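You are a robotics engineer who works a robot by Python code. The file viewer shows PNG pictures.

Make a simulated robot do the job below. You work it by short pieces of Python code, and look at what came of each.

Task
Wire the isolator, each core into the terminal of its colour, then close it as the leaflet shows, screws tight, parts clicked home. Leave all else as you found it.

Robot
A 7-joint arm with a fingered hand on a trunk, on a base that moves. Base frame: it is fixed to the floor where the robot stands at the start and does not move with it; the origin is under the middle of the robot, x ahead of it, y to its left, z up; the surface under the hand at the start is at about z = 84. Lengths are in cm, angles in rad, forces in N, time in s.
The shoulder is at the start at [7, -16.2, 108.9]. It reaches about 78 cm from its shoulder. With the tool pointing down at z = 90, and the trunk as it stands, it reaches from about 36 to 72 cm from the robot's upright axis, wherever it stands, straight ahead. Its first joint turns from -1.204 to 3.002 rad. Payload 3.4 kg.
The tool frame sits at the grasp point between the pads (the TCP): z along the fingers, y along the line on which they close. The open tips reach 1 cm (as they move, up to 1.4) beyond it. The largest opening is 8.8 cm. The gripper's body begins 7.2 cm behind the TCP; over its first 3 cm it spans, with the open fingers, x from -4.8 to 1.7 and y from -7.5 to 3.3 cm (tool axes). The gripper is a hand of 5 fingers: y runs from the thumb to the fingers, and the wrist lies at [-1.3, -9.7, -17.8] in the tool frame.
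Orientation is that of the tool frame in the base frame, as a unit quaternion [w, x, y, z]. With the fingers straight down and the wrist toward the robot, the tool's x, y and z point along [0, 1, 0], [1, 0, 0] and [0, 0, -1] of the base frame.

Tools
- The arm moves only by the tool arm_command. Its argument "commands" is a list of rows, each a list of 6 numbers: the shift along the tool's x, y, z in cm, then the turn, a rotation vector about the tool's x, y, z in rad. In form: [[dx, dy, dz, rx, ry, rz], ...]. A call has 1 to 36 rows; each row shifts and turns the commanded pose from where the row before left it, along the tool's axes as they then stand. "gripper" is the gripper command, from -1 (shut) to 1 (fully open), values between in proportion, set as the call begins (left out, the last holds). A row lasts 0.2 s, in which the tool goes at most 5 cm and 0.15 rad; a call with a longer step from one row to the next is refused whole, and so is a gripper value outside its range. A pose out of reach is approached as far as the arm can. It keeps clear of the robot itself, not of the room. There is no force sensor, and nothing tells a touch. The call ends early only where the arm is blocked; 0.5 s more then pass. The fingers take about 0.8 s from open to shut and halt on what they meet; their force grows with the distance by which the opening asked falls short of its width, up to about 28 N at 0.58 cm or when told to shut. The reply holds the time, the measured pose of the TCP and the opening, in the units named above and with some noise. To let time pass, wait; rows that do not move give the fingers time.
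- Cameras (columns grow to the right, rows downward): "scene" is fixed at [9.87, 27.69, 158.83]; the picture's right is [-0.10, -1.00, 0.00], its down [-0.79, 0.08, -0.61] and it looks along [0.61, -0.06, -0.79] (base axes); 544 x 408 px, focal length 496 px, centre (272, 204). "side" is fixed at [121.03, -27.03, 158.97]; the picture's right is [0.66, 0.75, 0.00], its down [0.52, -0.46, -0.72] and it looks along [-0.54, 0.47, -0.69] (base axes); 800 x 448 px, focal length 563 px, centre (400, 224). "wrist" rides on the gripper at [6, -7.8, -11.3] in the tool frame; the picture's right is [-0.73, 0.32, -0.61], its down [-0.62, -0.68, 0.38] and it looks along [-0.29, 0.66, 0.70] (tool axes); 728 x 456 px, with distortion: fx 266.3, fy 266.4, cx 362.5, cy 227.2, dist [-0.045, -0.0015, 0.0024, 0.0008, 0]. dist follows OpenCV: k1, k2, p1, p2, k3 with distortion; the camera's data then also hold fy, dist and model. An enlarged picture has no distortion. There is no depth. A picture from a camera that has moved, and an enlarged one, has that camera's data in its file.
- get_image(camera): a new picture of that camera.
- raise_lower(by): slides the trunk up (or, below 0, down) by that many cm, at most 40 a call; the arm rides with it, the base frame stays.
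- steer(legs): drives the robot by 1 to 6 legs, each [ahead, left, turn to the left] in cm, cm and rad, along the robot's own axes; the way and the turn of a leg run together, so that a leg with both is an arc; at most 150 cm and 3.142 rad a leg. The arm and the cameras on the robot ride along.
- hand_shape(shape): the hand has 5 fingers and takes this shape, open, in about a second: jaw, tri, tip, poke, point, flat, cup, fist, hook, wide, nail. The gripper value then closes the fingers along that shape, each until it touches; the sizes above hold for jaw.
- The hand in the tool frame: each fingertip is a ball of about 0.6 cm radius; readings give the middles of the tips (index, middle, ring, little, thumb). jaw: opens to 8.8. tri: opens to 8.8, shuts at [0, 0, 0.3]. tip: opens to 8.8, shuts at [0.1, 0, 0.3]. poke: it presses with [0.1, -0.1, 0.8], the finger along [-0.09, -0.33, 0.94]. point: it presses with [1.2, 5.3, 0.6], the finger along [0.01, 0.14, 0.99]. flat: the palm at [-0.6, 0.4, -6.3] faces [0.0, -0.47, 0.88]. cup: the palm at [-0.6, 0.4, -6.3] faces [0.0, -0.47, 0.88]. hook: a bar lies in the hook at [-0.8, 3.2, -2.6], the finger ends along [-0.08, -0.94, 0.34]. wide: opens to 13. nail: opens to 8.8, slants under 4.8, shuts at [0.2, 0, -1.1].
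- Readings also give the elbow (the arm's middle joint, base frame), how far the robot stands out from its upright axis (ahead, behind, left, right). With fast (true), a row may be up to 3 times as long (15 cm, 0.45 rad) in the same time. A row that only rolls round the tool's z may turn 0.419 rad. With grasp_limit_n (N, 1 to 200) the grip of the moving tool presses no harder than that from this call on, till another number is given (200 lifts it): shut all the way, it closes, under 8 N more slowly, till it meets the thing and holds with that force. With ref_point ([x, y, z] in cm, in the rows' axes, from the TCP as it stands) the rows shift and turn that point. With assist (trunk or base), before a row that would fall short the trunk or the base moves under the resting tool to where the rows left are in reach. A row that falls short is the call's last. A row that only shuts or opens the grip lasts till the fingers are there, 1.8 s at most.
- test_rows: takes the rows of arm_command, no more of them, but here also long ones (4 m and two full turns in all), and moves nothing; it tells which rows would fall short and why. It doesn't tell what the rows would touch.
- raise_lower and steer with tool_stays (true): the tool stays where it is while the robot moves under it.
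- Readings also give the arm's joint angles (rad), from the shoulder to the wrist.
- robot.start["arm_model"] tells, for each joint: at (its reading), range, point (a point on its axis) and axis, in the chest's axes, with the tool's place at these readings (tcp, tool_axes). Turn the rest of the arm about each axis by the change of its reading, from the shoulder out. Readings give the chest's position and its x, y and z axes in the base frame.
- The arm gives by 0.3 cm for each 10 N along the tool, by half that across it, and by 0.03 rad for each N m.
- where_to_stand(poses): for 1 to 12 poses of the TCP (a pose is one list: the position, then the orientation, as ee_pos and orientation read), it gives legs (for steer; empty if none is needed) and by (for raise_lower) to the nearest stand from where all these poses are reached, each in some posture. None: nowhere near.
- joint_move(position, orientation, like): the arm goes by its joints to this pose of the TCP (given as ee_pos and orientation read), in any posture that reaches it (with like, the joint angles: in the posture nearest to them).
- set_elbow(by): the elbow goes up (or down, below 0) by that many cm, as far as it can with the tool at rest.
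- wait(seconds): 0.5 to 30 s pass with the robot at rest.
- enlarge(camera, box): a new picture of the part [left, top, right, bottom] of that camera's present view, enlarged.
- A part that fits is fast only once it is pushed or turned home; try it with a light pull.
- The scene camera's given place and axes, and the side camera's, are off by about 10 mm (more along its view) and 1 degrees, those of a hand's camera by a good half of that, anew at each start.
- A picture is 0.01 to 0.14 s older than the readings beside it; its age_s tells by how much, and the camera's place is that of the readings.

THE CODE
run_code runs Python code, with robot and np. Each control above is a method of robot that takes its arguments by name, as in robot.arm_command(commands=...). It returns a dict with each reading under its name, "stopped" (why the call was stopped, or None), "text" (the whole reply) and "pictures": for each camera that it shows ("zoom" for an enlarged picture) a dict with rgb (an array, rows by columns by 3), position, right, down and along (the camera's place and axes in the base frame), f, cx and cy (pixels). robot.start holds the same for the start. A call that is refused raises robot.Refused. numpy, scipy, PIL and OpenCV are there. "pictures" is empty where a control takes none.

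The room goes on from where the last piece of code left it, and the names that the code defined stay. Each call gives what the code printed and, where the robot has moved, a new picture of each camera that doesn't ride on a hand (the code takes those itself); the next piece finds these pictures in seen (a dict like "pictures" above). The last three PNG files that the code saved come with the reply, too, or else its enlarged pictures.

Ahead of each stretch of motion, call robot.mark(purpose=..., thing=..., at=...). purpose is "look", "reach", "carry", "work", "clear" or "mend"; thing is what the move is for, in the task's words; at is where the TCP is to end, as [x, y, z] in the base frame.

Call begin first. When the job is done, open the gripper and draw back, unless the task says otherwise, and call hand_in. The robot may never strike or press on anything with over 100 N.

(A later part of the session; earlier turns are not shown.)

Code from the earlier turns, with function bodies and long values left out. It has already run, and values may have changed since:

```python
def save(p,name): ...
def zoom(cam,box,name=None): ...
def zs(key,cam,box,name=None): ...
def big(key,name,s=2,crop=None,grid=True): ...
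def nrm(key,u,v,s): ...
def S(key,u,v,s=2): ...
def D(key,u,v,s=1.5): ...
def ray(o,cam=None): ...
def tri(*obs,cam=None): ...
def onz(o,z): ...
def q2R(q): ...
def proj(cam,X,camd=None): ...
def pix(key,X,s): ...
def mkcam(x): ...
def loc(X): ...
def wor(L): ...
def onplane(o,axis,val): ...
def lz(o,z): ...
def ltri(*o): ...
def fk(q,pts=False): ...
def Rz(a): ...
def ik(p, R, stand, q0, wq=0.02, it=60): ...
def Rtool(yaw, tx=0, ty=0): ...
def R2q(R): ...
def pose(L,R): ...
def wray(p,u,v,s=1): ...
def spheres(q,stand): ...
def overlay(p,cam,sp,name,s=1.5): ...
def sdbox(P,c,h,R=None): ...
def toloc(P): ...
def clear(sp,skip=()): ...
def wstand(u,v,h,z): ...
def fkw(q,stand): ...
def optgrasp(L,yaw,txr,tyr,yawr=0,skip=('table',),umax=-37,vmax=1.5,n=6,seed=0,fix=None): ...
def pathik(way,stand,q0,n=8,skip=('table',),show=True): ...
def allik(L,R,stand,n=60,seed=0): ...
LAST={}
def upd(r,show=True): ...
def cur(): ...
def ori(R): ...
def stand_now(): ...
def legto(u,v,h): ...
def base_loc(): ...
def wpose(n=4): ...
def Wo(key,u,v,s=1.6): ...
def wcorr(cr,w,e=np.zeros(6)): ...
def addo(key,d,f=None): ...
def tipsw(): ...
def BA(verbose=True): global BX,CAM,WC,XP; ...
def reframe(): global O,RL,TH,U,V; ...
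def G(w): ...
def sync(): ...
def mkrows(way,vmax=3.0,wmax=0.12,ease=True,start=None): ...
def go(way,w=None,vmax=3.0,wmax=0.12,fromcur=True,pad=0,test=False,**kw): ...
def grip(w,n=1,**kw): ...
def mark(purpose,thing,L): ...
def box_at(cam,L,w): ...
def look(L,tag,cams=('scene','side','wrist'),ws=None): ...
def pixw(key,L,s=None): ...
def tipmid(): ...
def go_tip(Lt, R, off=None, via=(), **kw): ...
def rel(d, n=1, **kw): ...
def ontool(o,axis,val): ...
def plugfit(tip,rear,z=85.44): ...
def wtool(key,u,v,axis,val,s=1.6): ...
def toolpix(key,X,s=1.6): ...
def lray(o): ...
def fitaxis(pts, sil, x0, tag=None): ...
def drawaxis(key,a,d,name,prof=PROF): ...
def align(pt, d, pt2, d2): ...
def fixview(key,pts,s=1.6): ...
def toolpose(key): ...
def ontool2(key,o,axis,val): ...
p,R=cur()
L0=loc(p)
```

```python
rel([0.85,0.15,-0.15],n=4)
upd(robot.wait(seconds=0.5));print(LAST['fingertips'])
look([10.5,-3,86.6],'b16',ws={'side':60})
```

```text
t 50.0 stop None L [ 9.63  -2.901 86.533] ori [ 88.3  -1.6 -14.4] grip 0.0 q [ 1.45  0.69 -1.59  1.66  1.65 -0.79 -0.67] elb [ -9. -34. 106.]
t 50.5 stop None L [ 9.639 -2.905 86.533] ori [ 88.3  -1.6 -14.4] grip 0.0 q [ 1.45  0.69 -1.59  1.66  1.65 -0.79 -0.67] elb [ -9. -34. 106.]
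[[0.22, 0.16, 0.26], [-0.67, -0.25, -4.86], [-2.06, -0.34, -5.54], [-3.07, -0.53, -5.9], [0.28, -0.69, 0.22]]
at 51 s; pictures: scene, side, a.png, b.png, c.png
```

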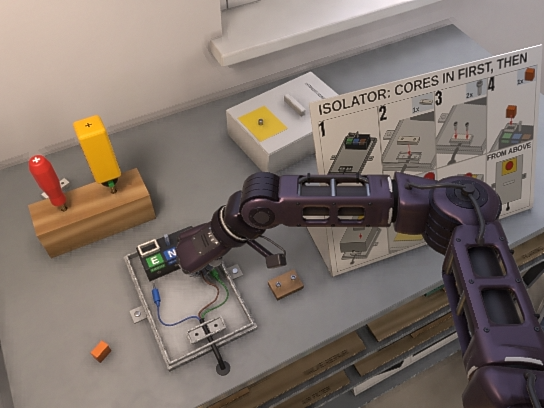

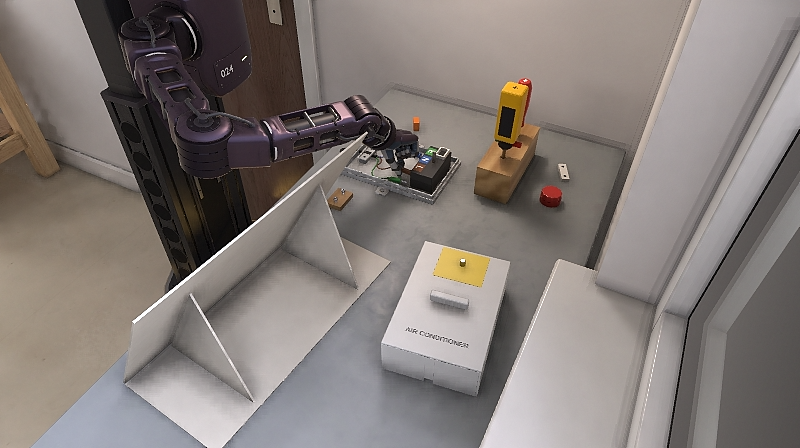

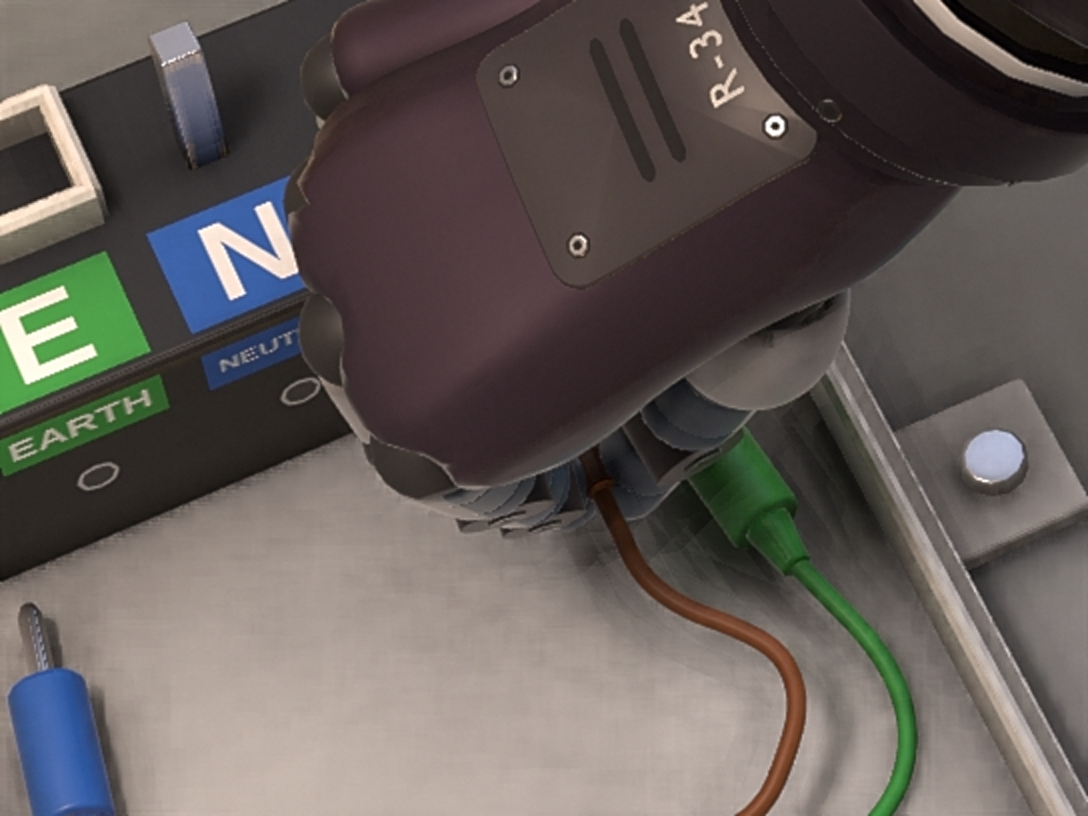

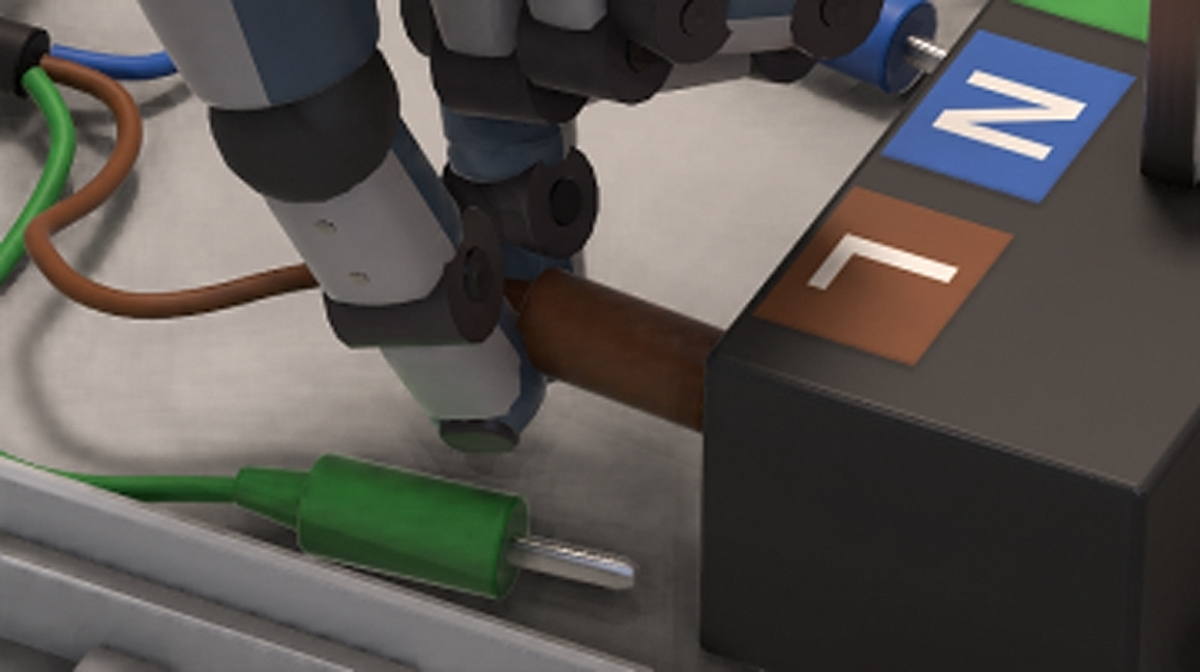

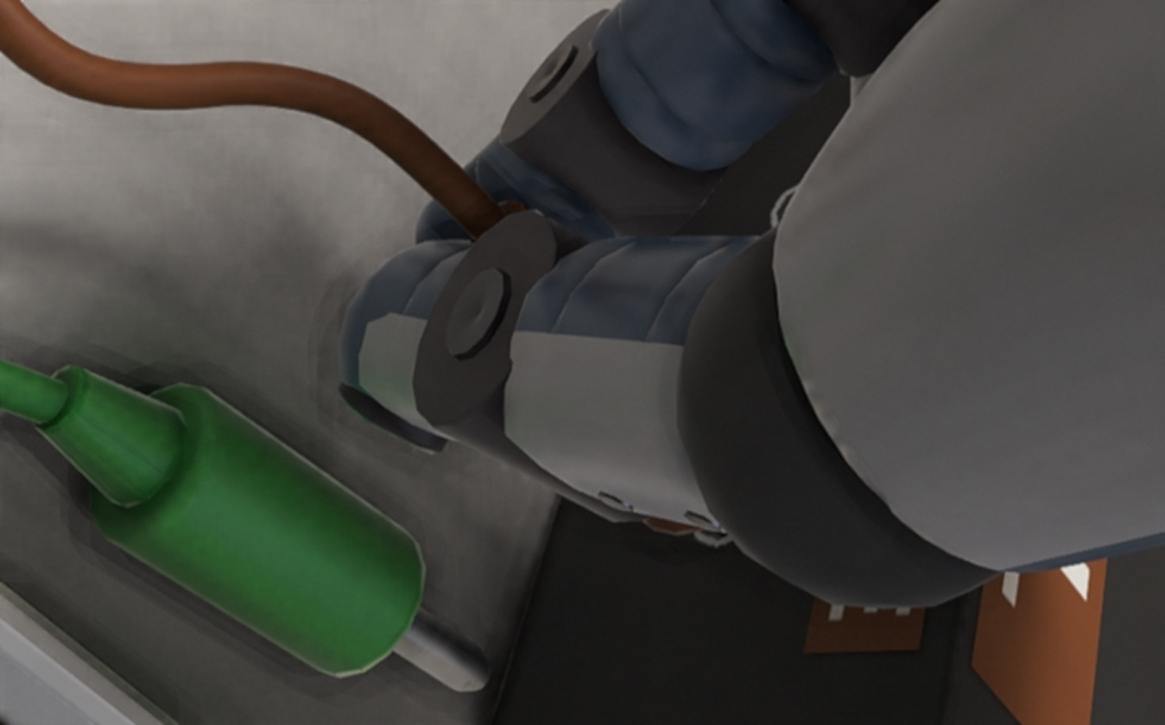

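```python
print(ltri(S('b16_s',600,488),Wo('b16_w',506,222)))
a,d=fitaxis([(0,S('b16_s',600,488)),(0,Wo('b16_w',506,222)),(0.87,D('b16_d',538,318))],
 [(0.53,D('b16_d',*p)) for p in[(560,270),(718,330),(545,373),(698,428)]]+[(0.53,Wo('b16_w',665,535))],[8.9,-3,86.9,0,0.0])
print([pixw('b16_d',[u,-3,86.66]) for u in(9.3,9.8,10.4,11.5,12.5)],pixw('b16_w',[12.5,-3,86.63]))
drawaxis('b16_w',a,d,'a.png')
zs('x','wrist',box_at('wrist',[12.3,-3.1,86.6],50));big('x','b.png',s=1.6)
```

```text
(array([ 8.821, -3.073, 87.099]), np.float64(0.032))
rear [ 8.846 -3.083 87.036] tip [12.98  -2.328 85.992] yaw,pitch [ 10.4 -13.9] sd [4. 4.] res 0.04
[array([505., 320.]), array([548., 334.]), array([600., 351.]), array([695., 381.]), array([783., 409.])] [729. 522.]
at 51 s; pictures: a.png, b.png
```

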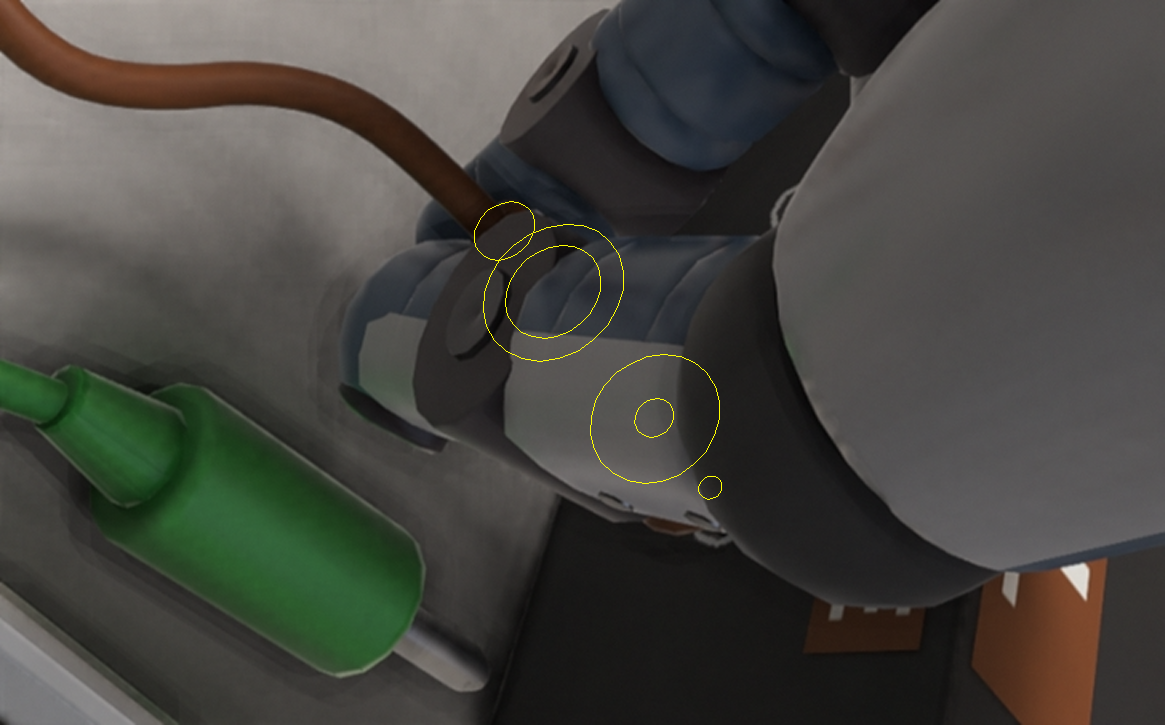

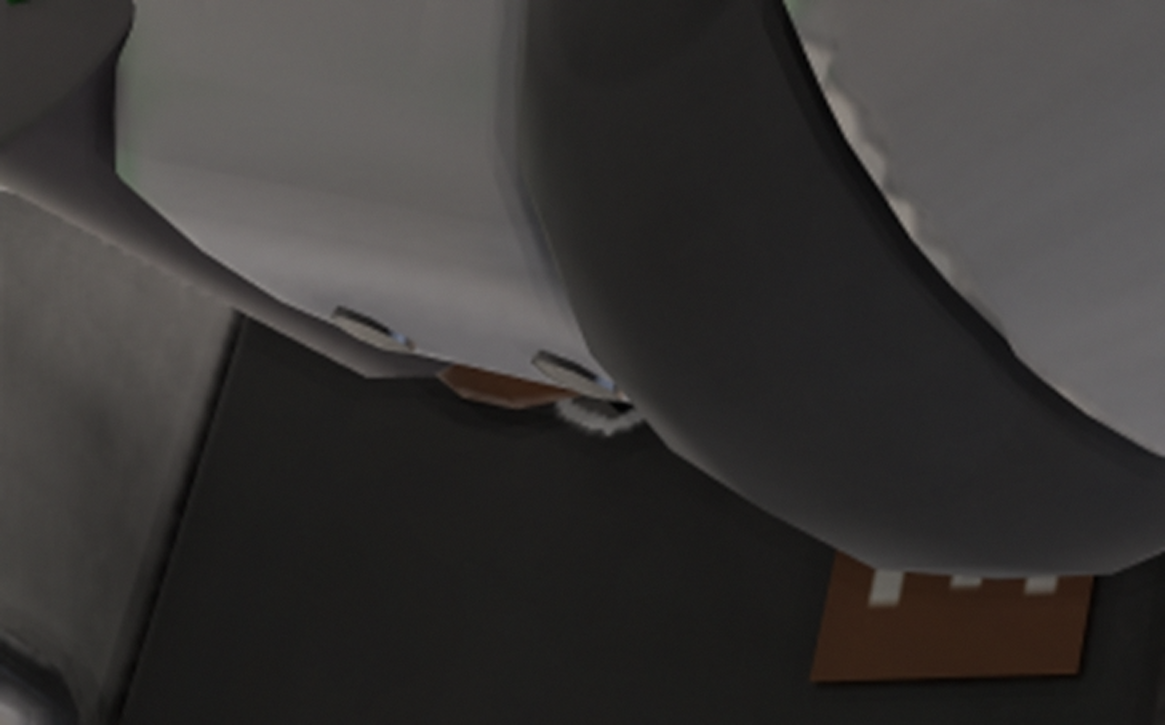

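```python
mark('mend','brown core',[9.0,-2.85,86.95])
rel([-1.2,0,0.05],n=3)
grip(1.2,n=3,grasp_limit_n=6)
look([10.5,-3,86.6],'b17',ws={'side':60})
```

```text
t 51.4 stop None L [ 9.44  -2.942 86.463] ori [ 88.   -1.7 -14.8] grip 0.0 q [ 1.45  0.7  -1.59  1.7   1.62 -0.78 -0.63] elb [-10. -34. 106.]
t 52.8 stop None L [ 9.322 -2.862 86.703] ori [ 88.1  -1.8 -14.7] grip 1.22 q [ 1.45  0.7  -1.59  1.7   1.62 -0.78 -0.63] elb [-10. -34. 107.]
tips [[9.41, -1.61, 86.47], [9.39, -4.13, 86.38]] [0.02, 1.25, 0.28] [-0.03, -1.28, 0.3]
at 53 s; pictures: scene, side, a.png, b.png, c.png
```

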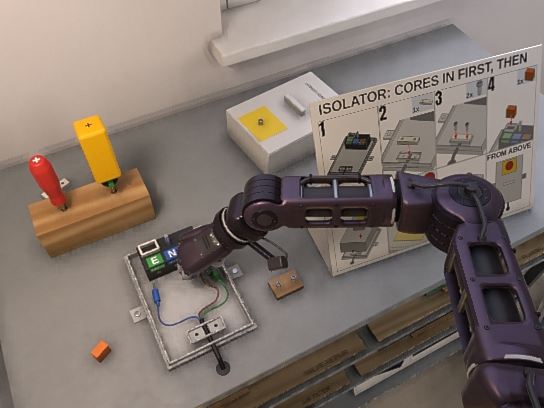

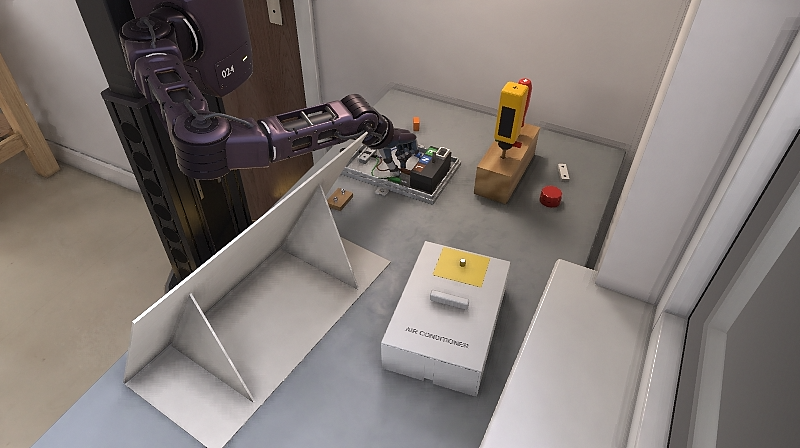

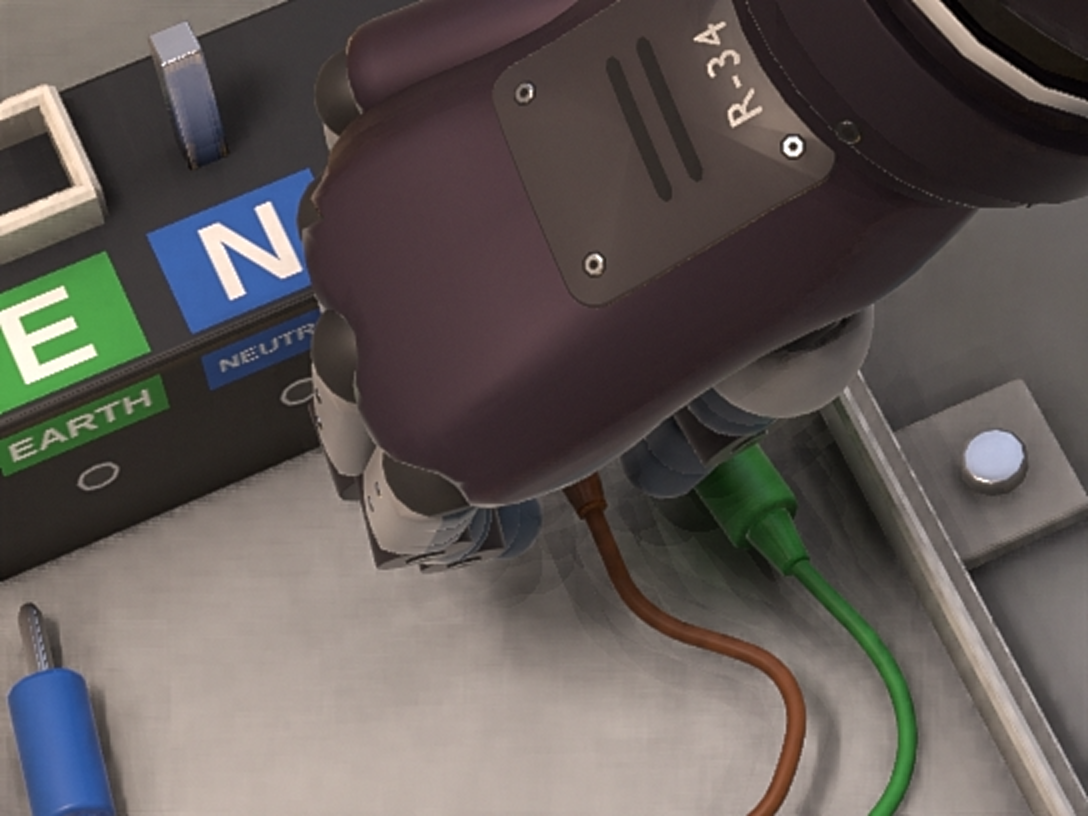

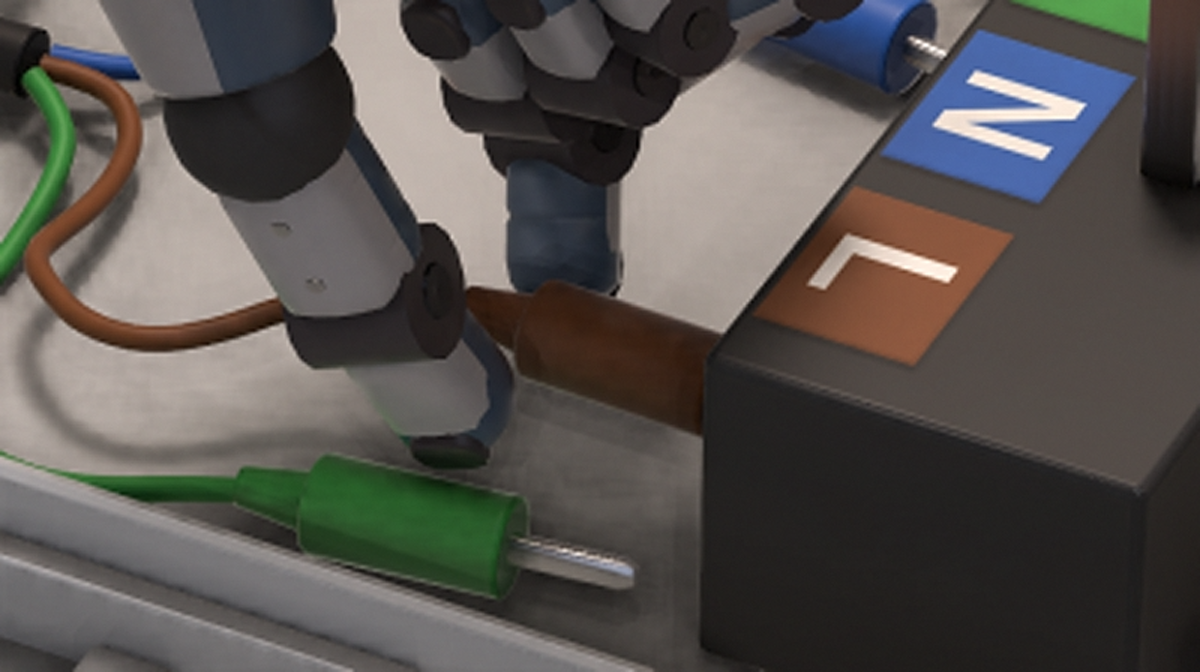

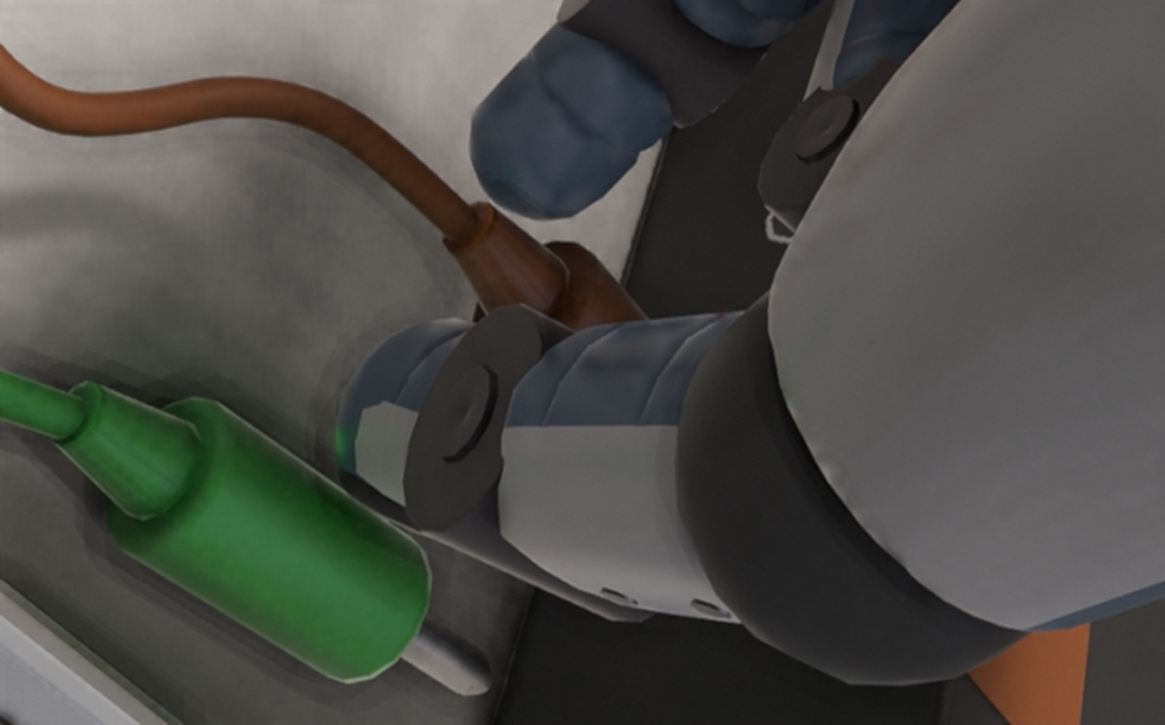

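```python
a,d=fitaxis([(0,S('b17_s',593,510)),(0,Wo('b17_w',468,226)),(0.87,Wo('b17_w',535,297)),(0.87,D('b17_d',536,328))],
 [(0.53,D('b17_d',*p)) for p in[(560,281),(718,332),(530,378),(698,434)]]+[(0.53,Wo('b17_w',*p)) for p in[(590,255),(645,315)]],[8.9,-3,86.6,0,0.0])
print(ltri(S('b17_s',593,510),Wo('b17_w',468,226)))
print('index',ltri(D('b17_d',563,248),Wo('b17_w',549,142)))
print([pixw('b17_d',[u,-3,86.63]) for u in(8.8,9.67,11.5)])
```

```text
rear [ 8.812 -2.949 86.64 ] tip [13.134 -3.149 86.813] yaw,pitch [-2.6  2.3] sd [2.6 2.4] res 0.037
(array([ 8.868, -2.934, 86.594]), np.float64(0.004))
index (array([ 9.327, -1.754, 86.674]), np.float64(0.069))
[array([461., 309.]), array([536., 333.]), array([695., 383.])]
at 53 s; pictures: none, as the robot has not moved
```

```python
mark('work','brown core',[10.1,-2.95,86.95])
rel([-0.3,-0.1,0.22],n=2)
grip(0.55,n=4)
print(tipmid())
look([10.5,-3,86.6],'b18',ws={'side':60})
```

```text
t 53.5 stop None L [ 9.076 -2.934 86.903] ori [ 88.1  -1.8 -14.7] grip 1.22 q [ 1.46  0.71 -1.59  1.72  1.62 -0.78 -0.62] elb [-10. -34. 107.]
t 55.1 stop None L [ 9.013 -2.984 86.873] ori [ 88.1  -1.8 -14.7] grip 0.57 q [ 1.46  0.72 -1.59  1.72  1.62 -0.78 -0.62] elb [-10. -34. 107.]
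tips [[8.88, -2.56, 86.68], [8.97, -3.4, 86.83]] [0.19, 0.41, 0.16] [0.04, -0.42, 0.02]
[ 8.925 -2.982 86.756]
at 55 s; pictures: scene, side, a.png, b.png, c.png
```

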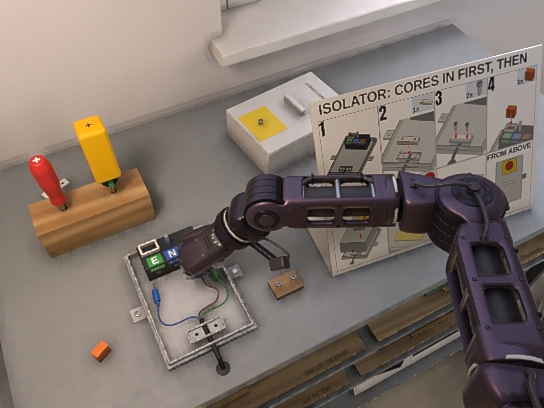

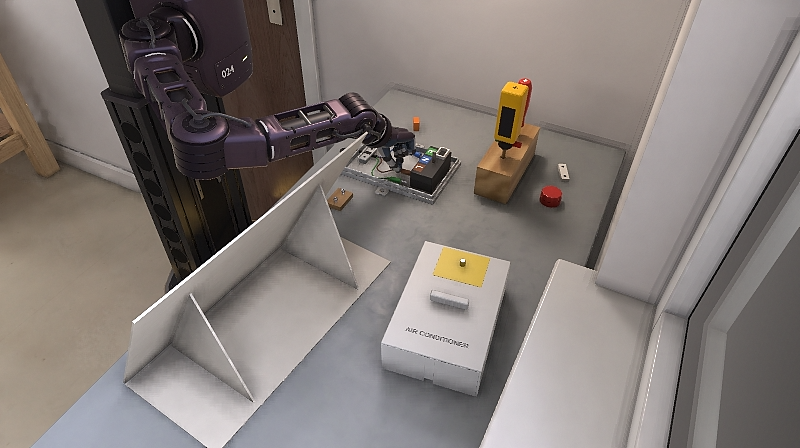

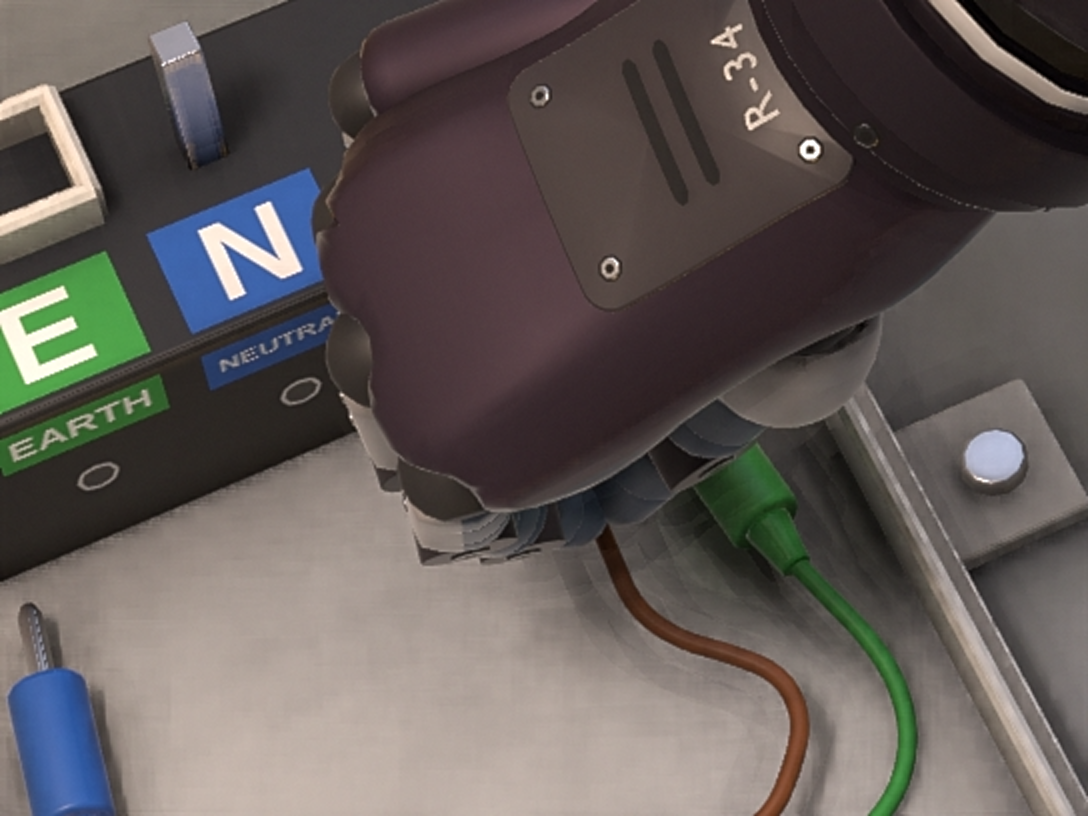

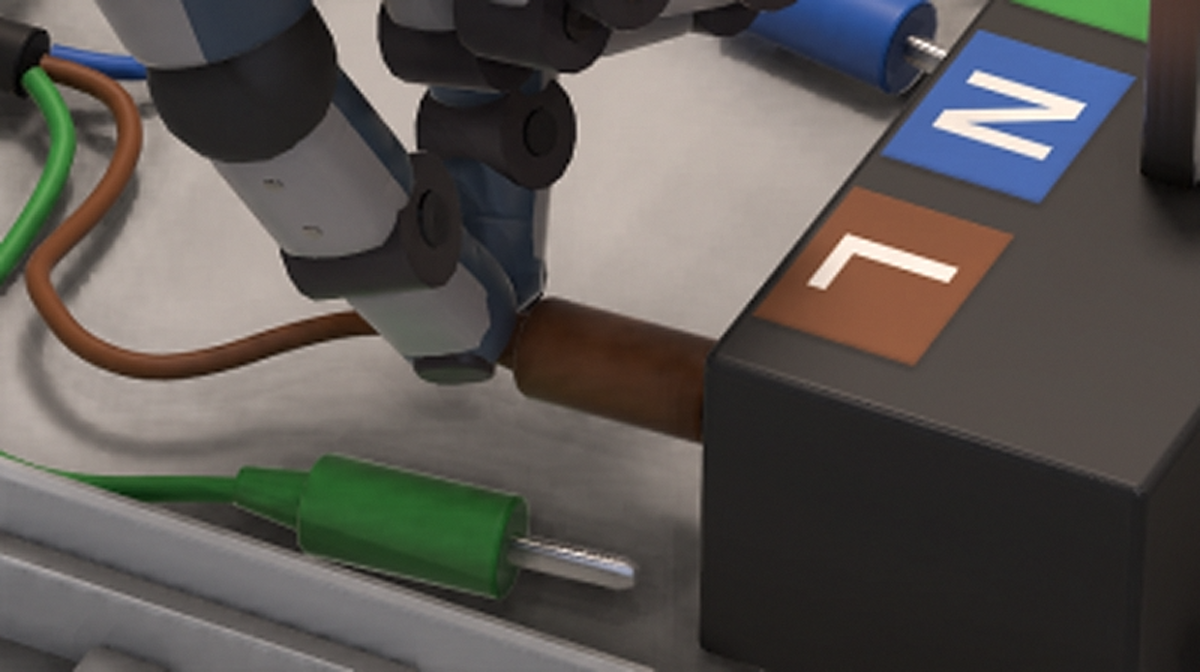

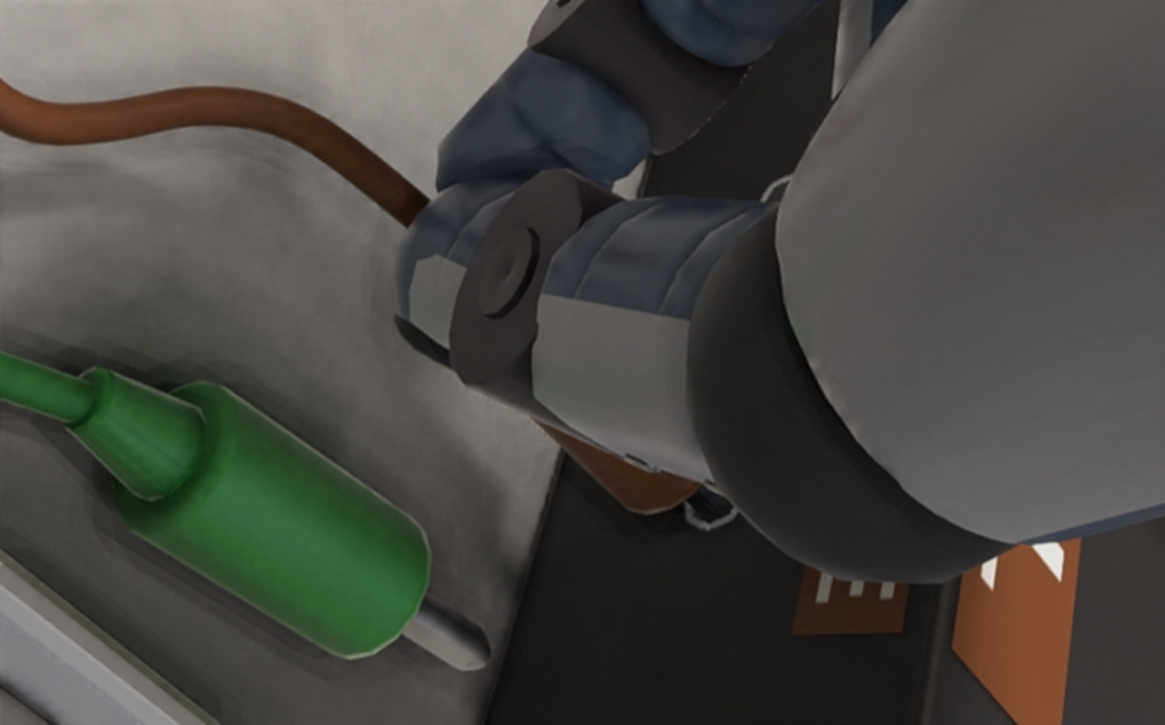

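```python
robot.arm_command(commands=[[0.]*6],gripper=G(0.2))
grip(0.55,n=3)
print(tipmid())
look([10.5,-3,86.6],'b19',ws={'side':60})
```

```text
t 56.7 stop None L [ 9.111 -3.035 86.903] ori [ 88.1  -1.7 -14.8] grip 0.52 q [ 1.46  0.71 -1.59  1.72  1.62 -0.78 -0.62] elb [-10. -34. 107.]
tips [[9.21, -2.12, 86.48], [9.2, -3.92, 86.57]] [0.05, 0.9, 0.45] [-0.04, -0.89, 0.33]
[ 9.206 -3.022 86.525]
at 57 s; pictures: scene, side, a.png, b.png, c.png
```

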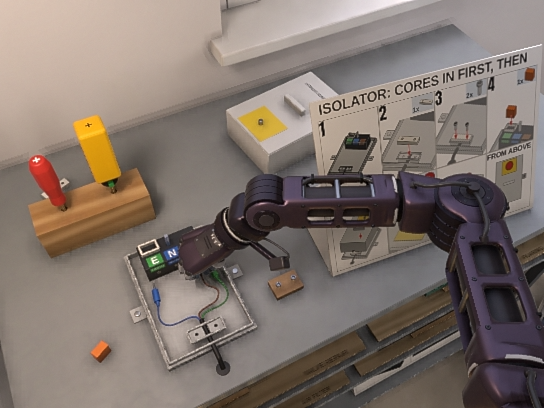

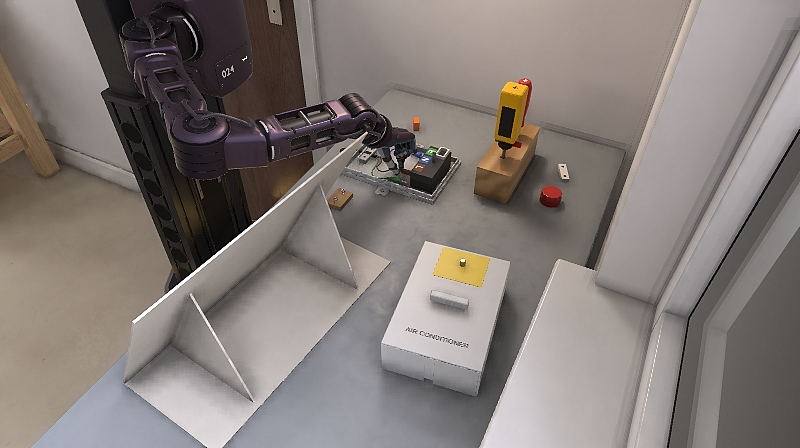

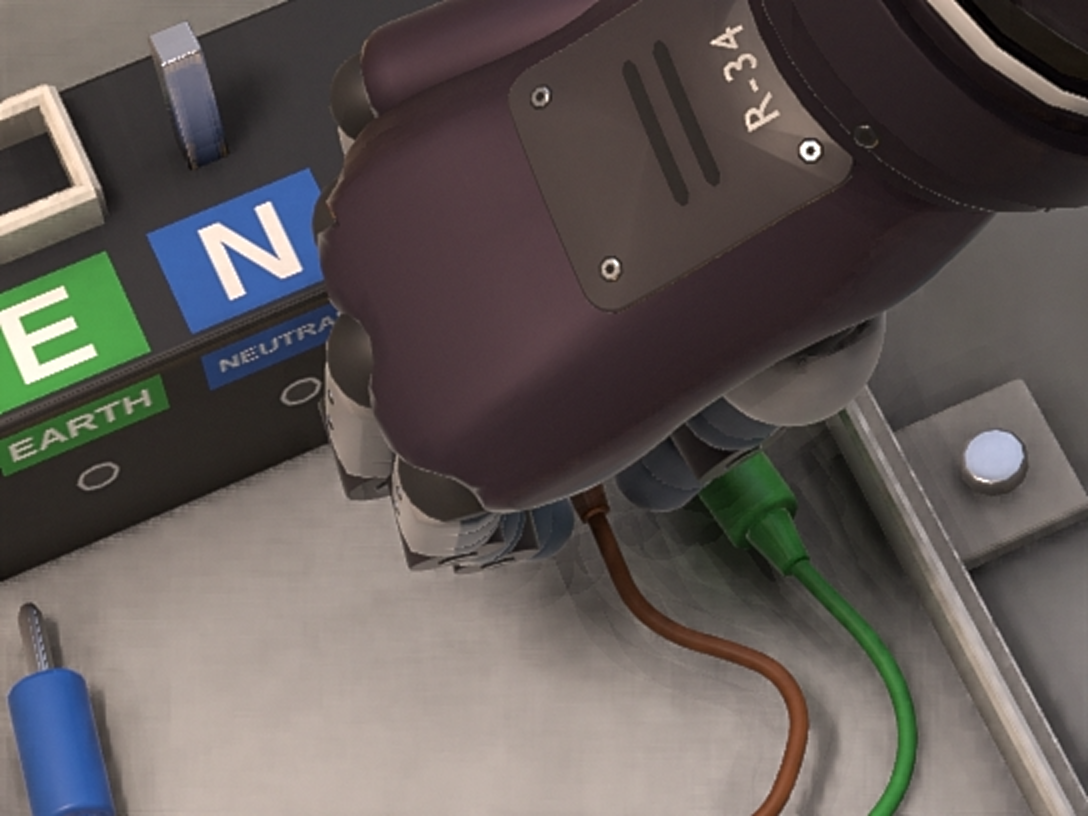

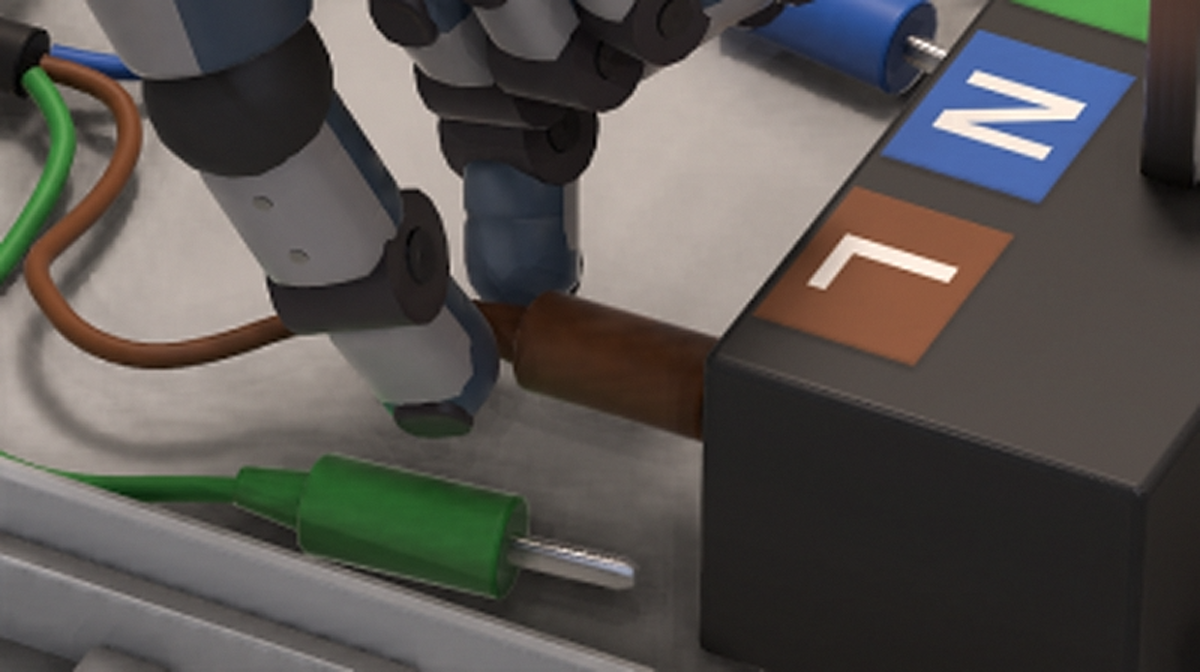

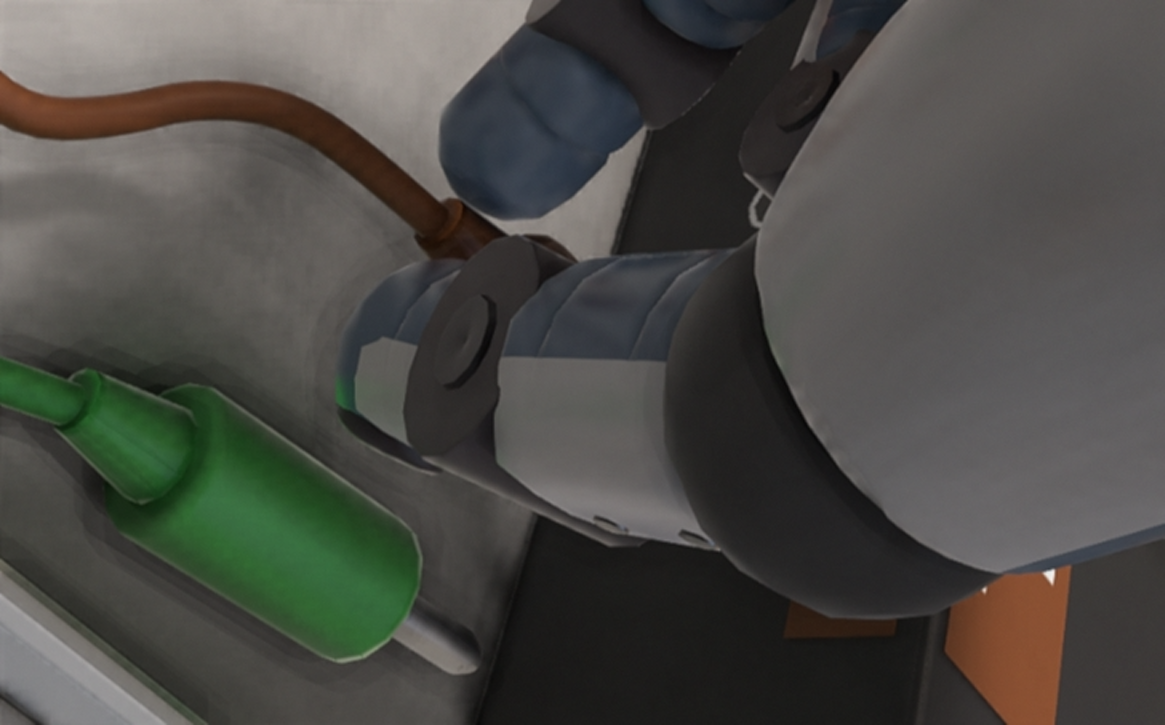

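```python
print('tail',ltri(S('b19_s',596,516),Wo('b19_w',439,224)),'index',ltri(D('b19_d',521,258),Wo('b19_w',517,141)),ltri(S('b19_s',533,520),Wo('b19_w',517,141)))
rel([0.8,0.07,0.05],n=5,grasp_limit_n=20)
print(LAST['fingertips'],tipmid())
look([10.5,-3,86.6],'b20',ws={'side':60})
```

```text
tail (array([ 8.795, -2.938, 86.462]), np.float64(0.032)) index (array([ 8.997, -2.022, 86.686]), np.float64(0.005)) (array([ 8.964, -2.097, 86.761]), np.float64(0.034))
t 58.1 stop None L [ 9.803 -2.928 87.193] ori [ 88.1  -1.8 -14.8] grip 0.52 q [ 1.46  0.7  -1.58  1.68  1.64 -0.79 -0.65] elb [ -9. -34. 106.]
[[0.05, 0.9, 0.45], [-0.65, -0.34, -3.9], [-1.99, -0.53, -4.77], [-3.16, -0.67, -5.16], [-0.04, -0.89, 0.33]] [ 9.898 -2.915 86.815]
at 58 s; pictures: scene, side, a.png, b.png, c.png
```

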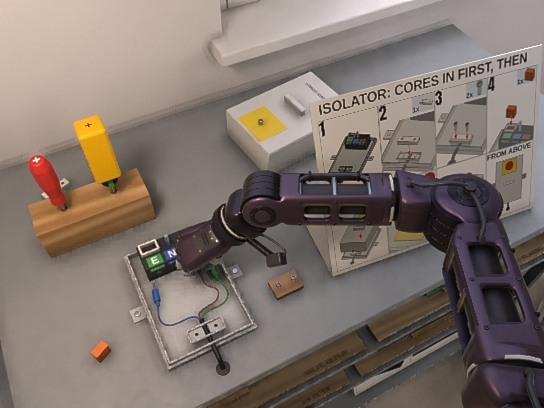

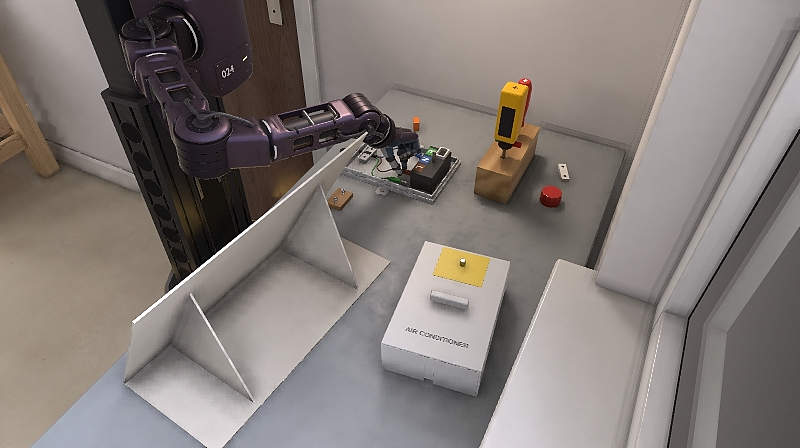

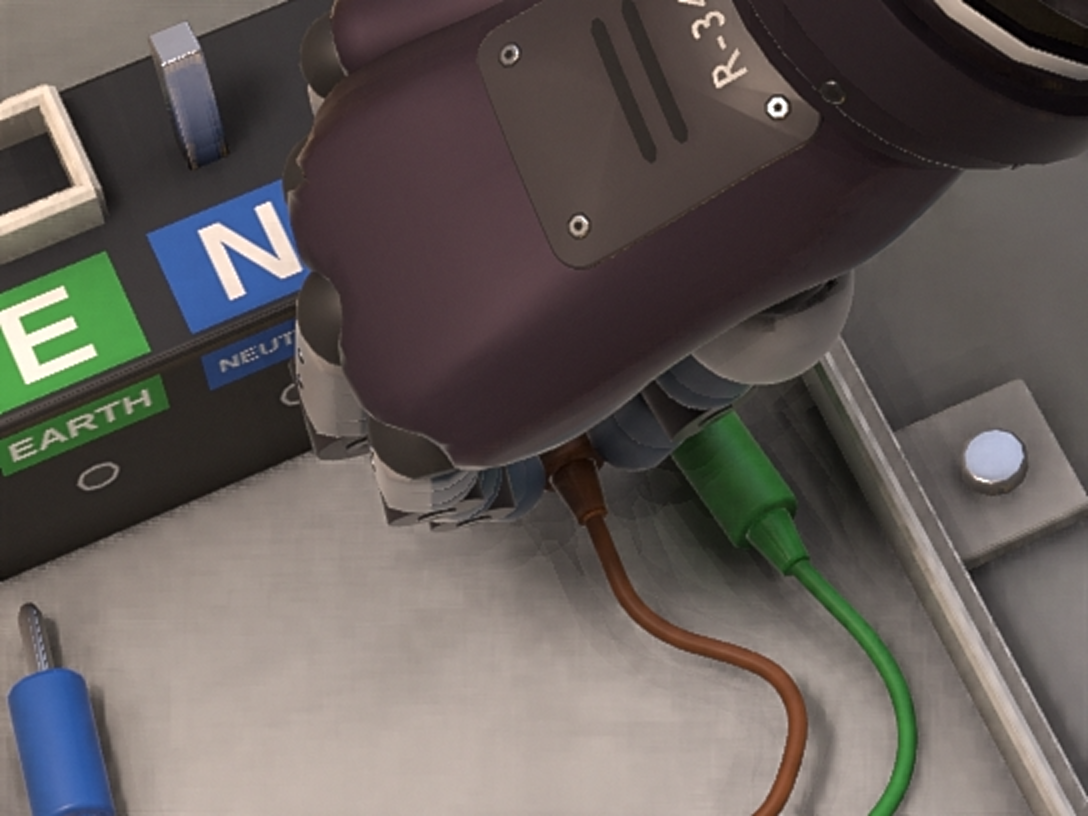

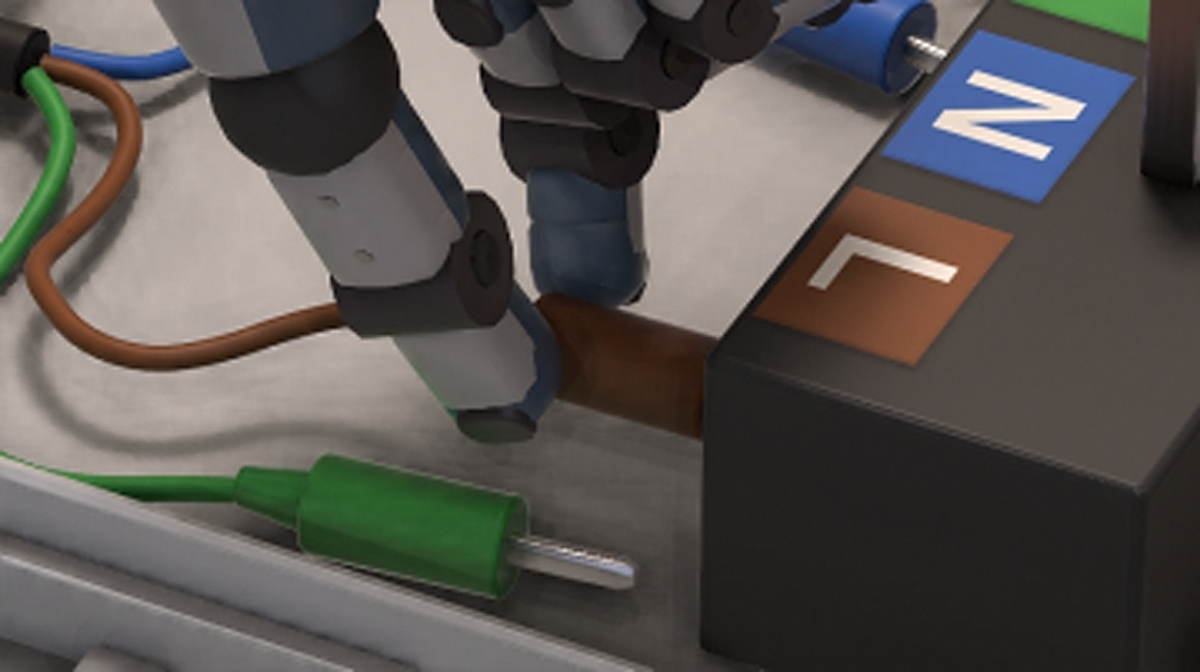

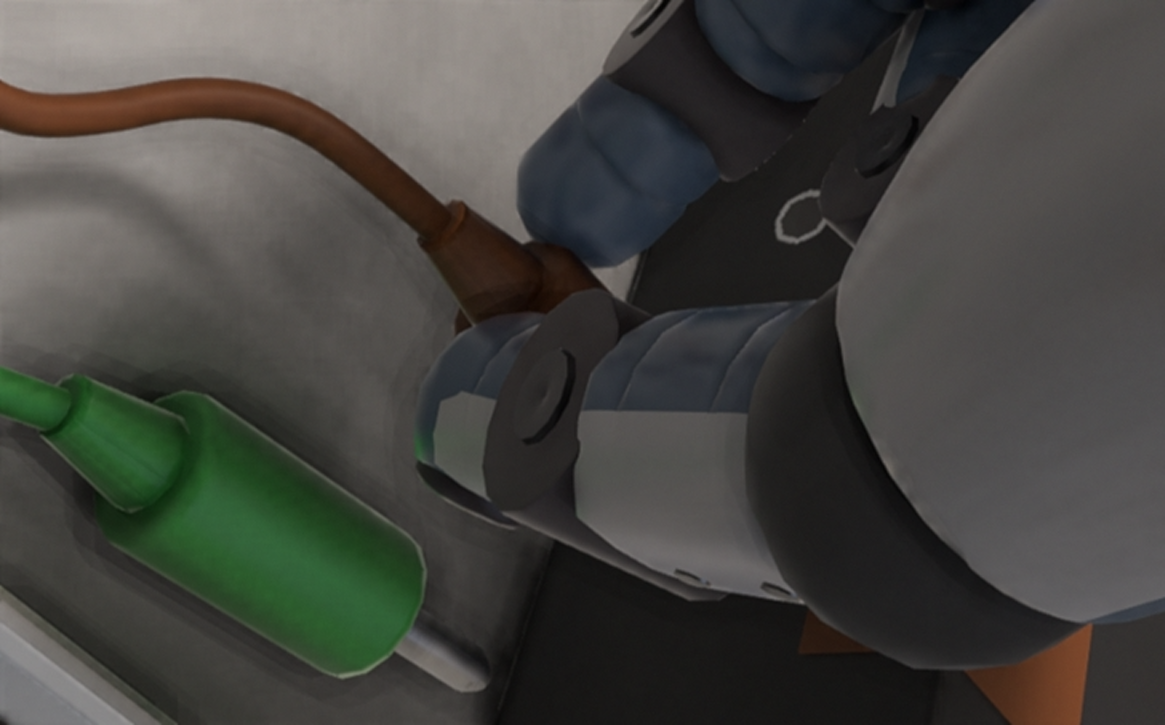

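```python
print('tail',ltri(S('b20_s',593,518),Wo('b20_w',441,226)),'index',ltri(D('b20_d',589,259),Wo('b20_w',595,188)))
rel([0.3,-0.04,-0.45],n=4,gripper=G(1.35),grasp_limit_n=7)
upd(robot.wait(seconds=0.5));print(LAST['fingertips'],tipmid())
look([10.5,-3,86.6],'b21',ws={'side':60})
```

```text
tail (array([ 8.857, -2.91 , 86.413]), np.float64(0.009)) index (array([ 9.741, -1.936, 86.871]), np.float64(0.011))
t 59.2 stop None L [ 9.999 -2.792 86.583] ori [ 88.   -1.7 -14.9] grip 1.28 q [ 1.45  0.69 -1.58  1.66  1.64 -0.79 -0.67] elb [ -9. -34. 106.]
t 59.7 stop None L [ 9.989 -2.788 86.583] ori [ 88.1  -1.8 -14.8] grip 1.28 q [ 1.45  0.69 -1.58  1.66  1.64 -0.79 -0.67] elb [ -9. -34. 106.]
[[-0.02, 1.29, 0.35], [-0.65, -0.34, -3.9], [-1.99, -0.53, -4.77], [-3.16, -0.67, -5.16], [-0.09, -1.43, 0.3]] [10.123 -2.853 86.28 ]
at 60 s; pictures: scene, side, a.png, b.png, c.png
```

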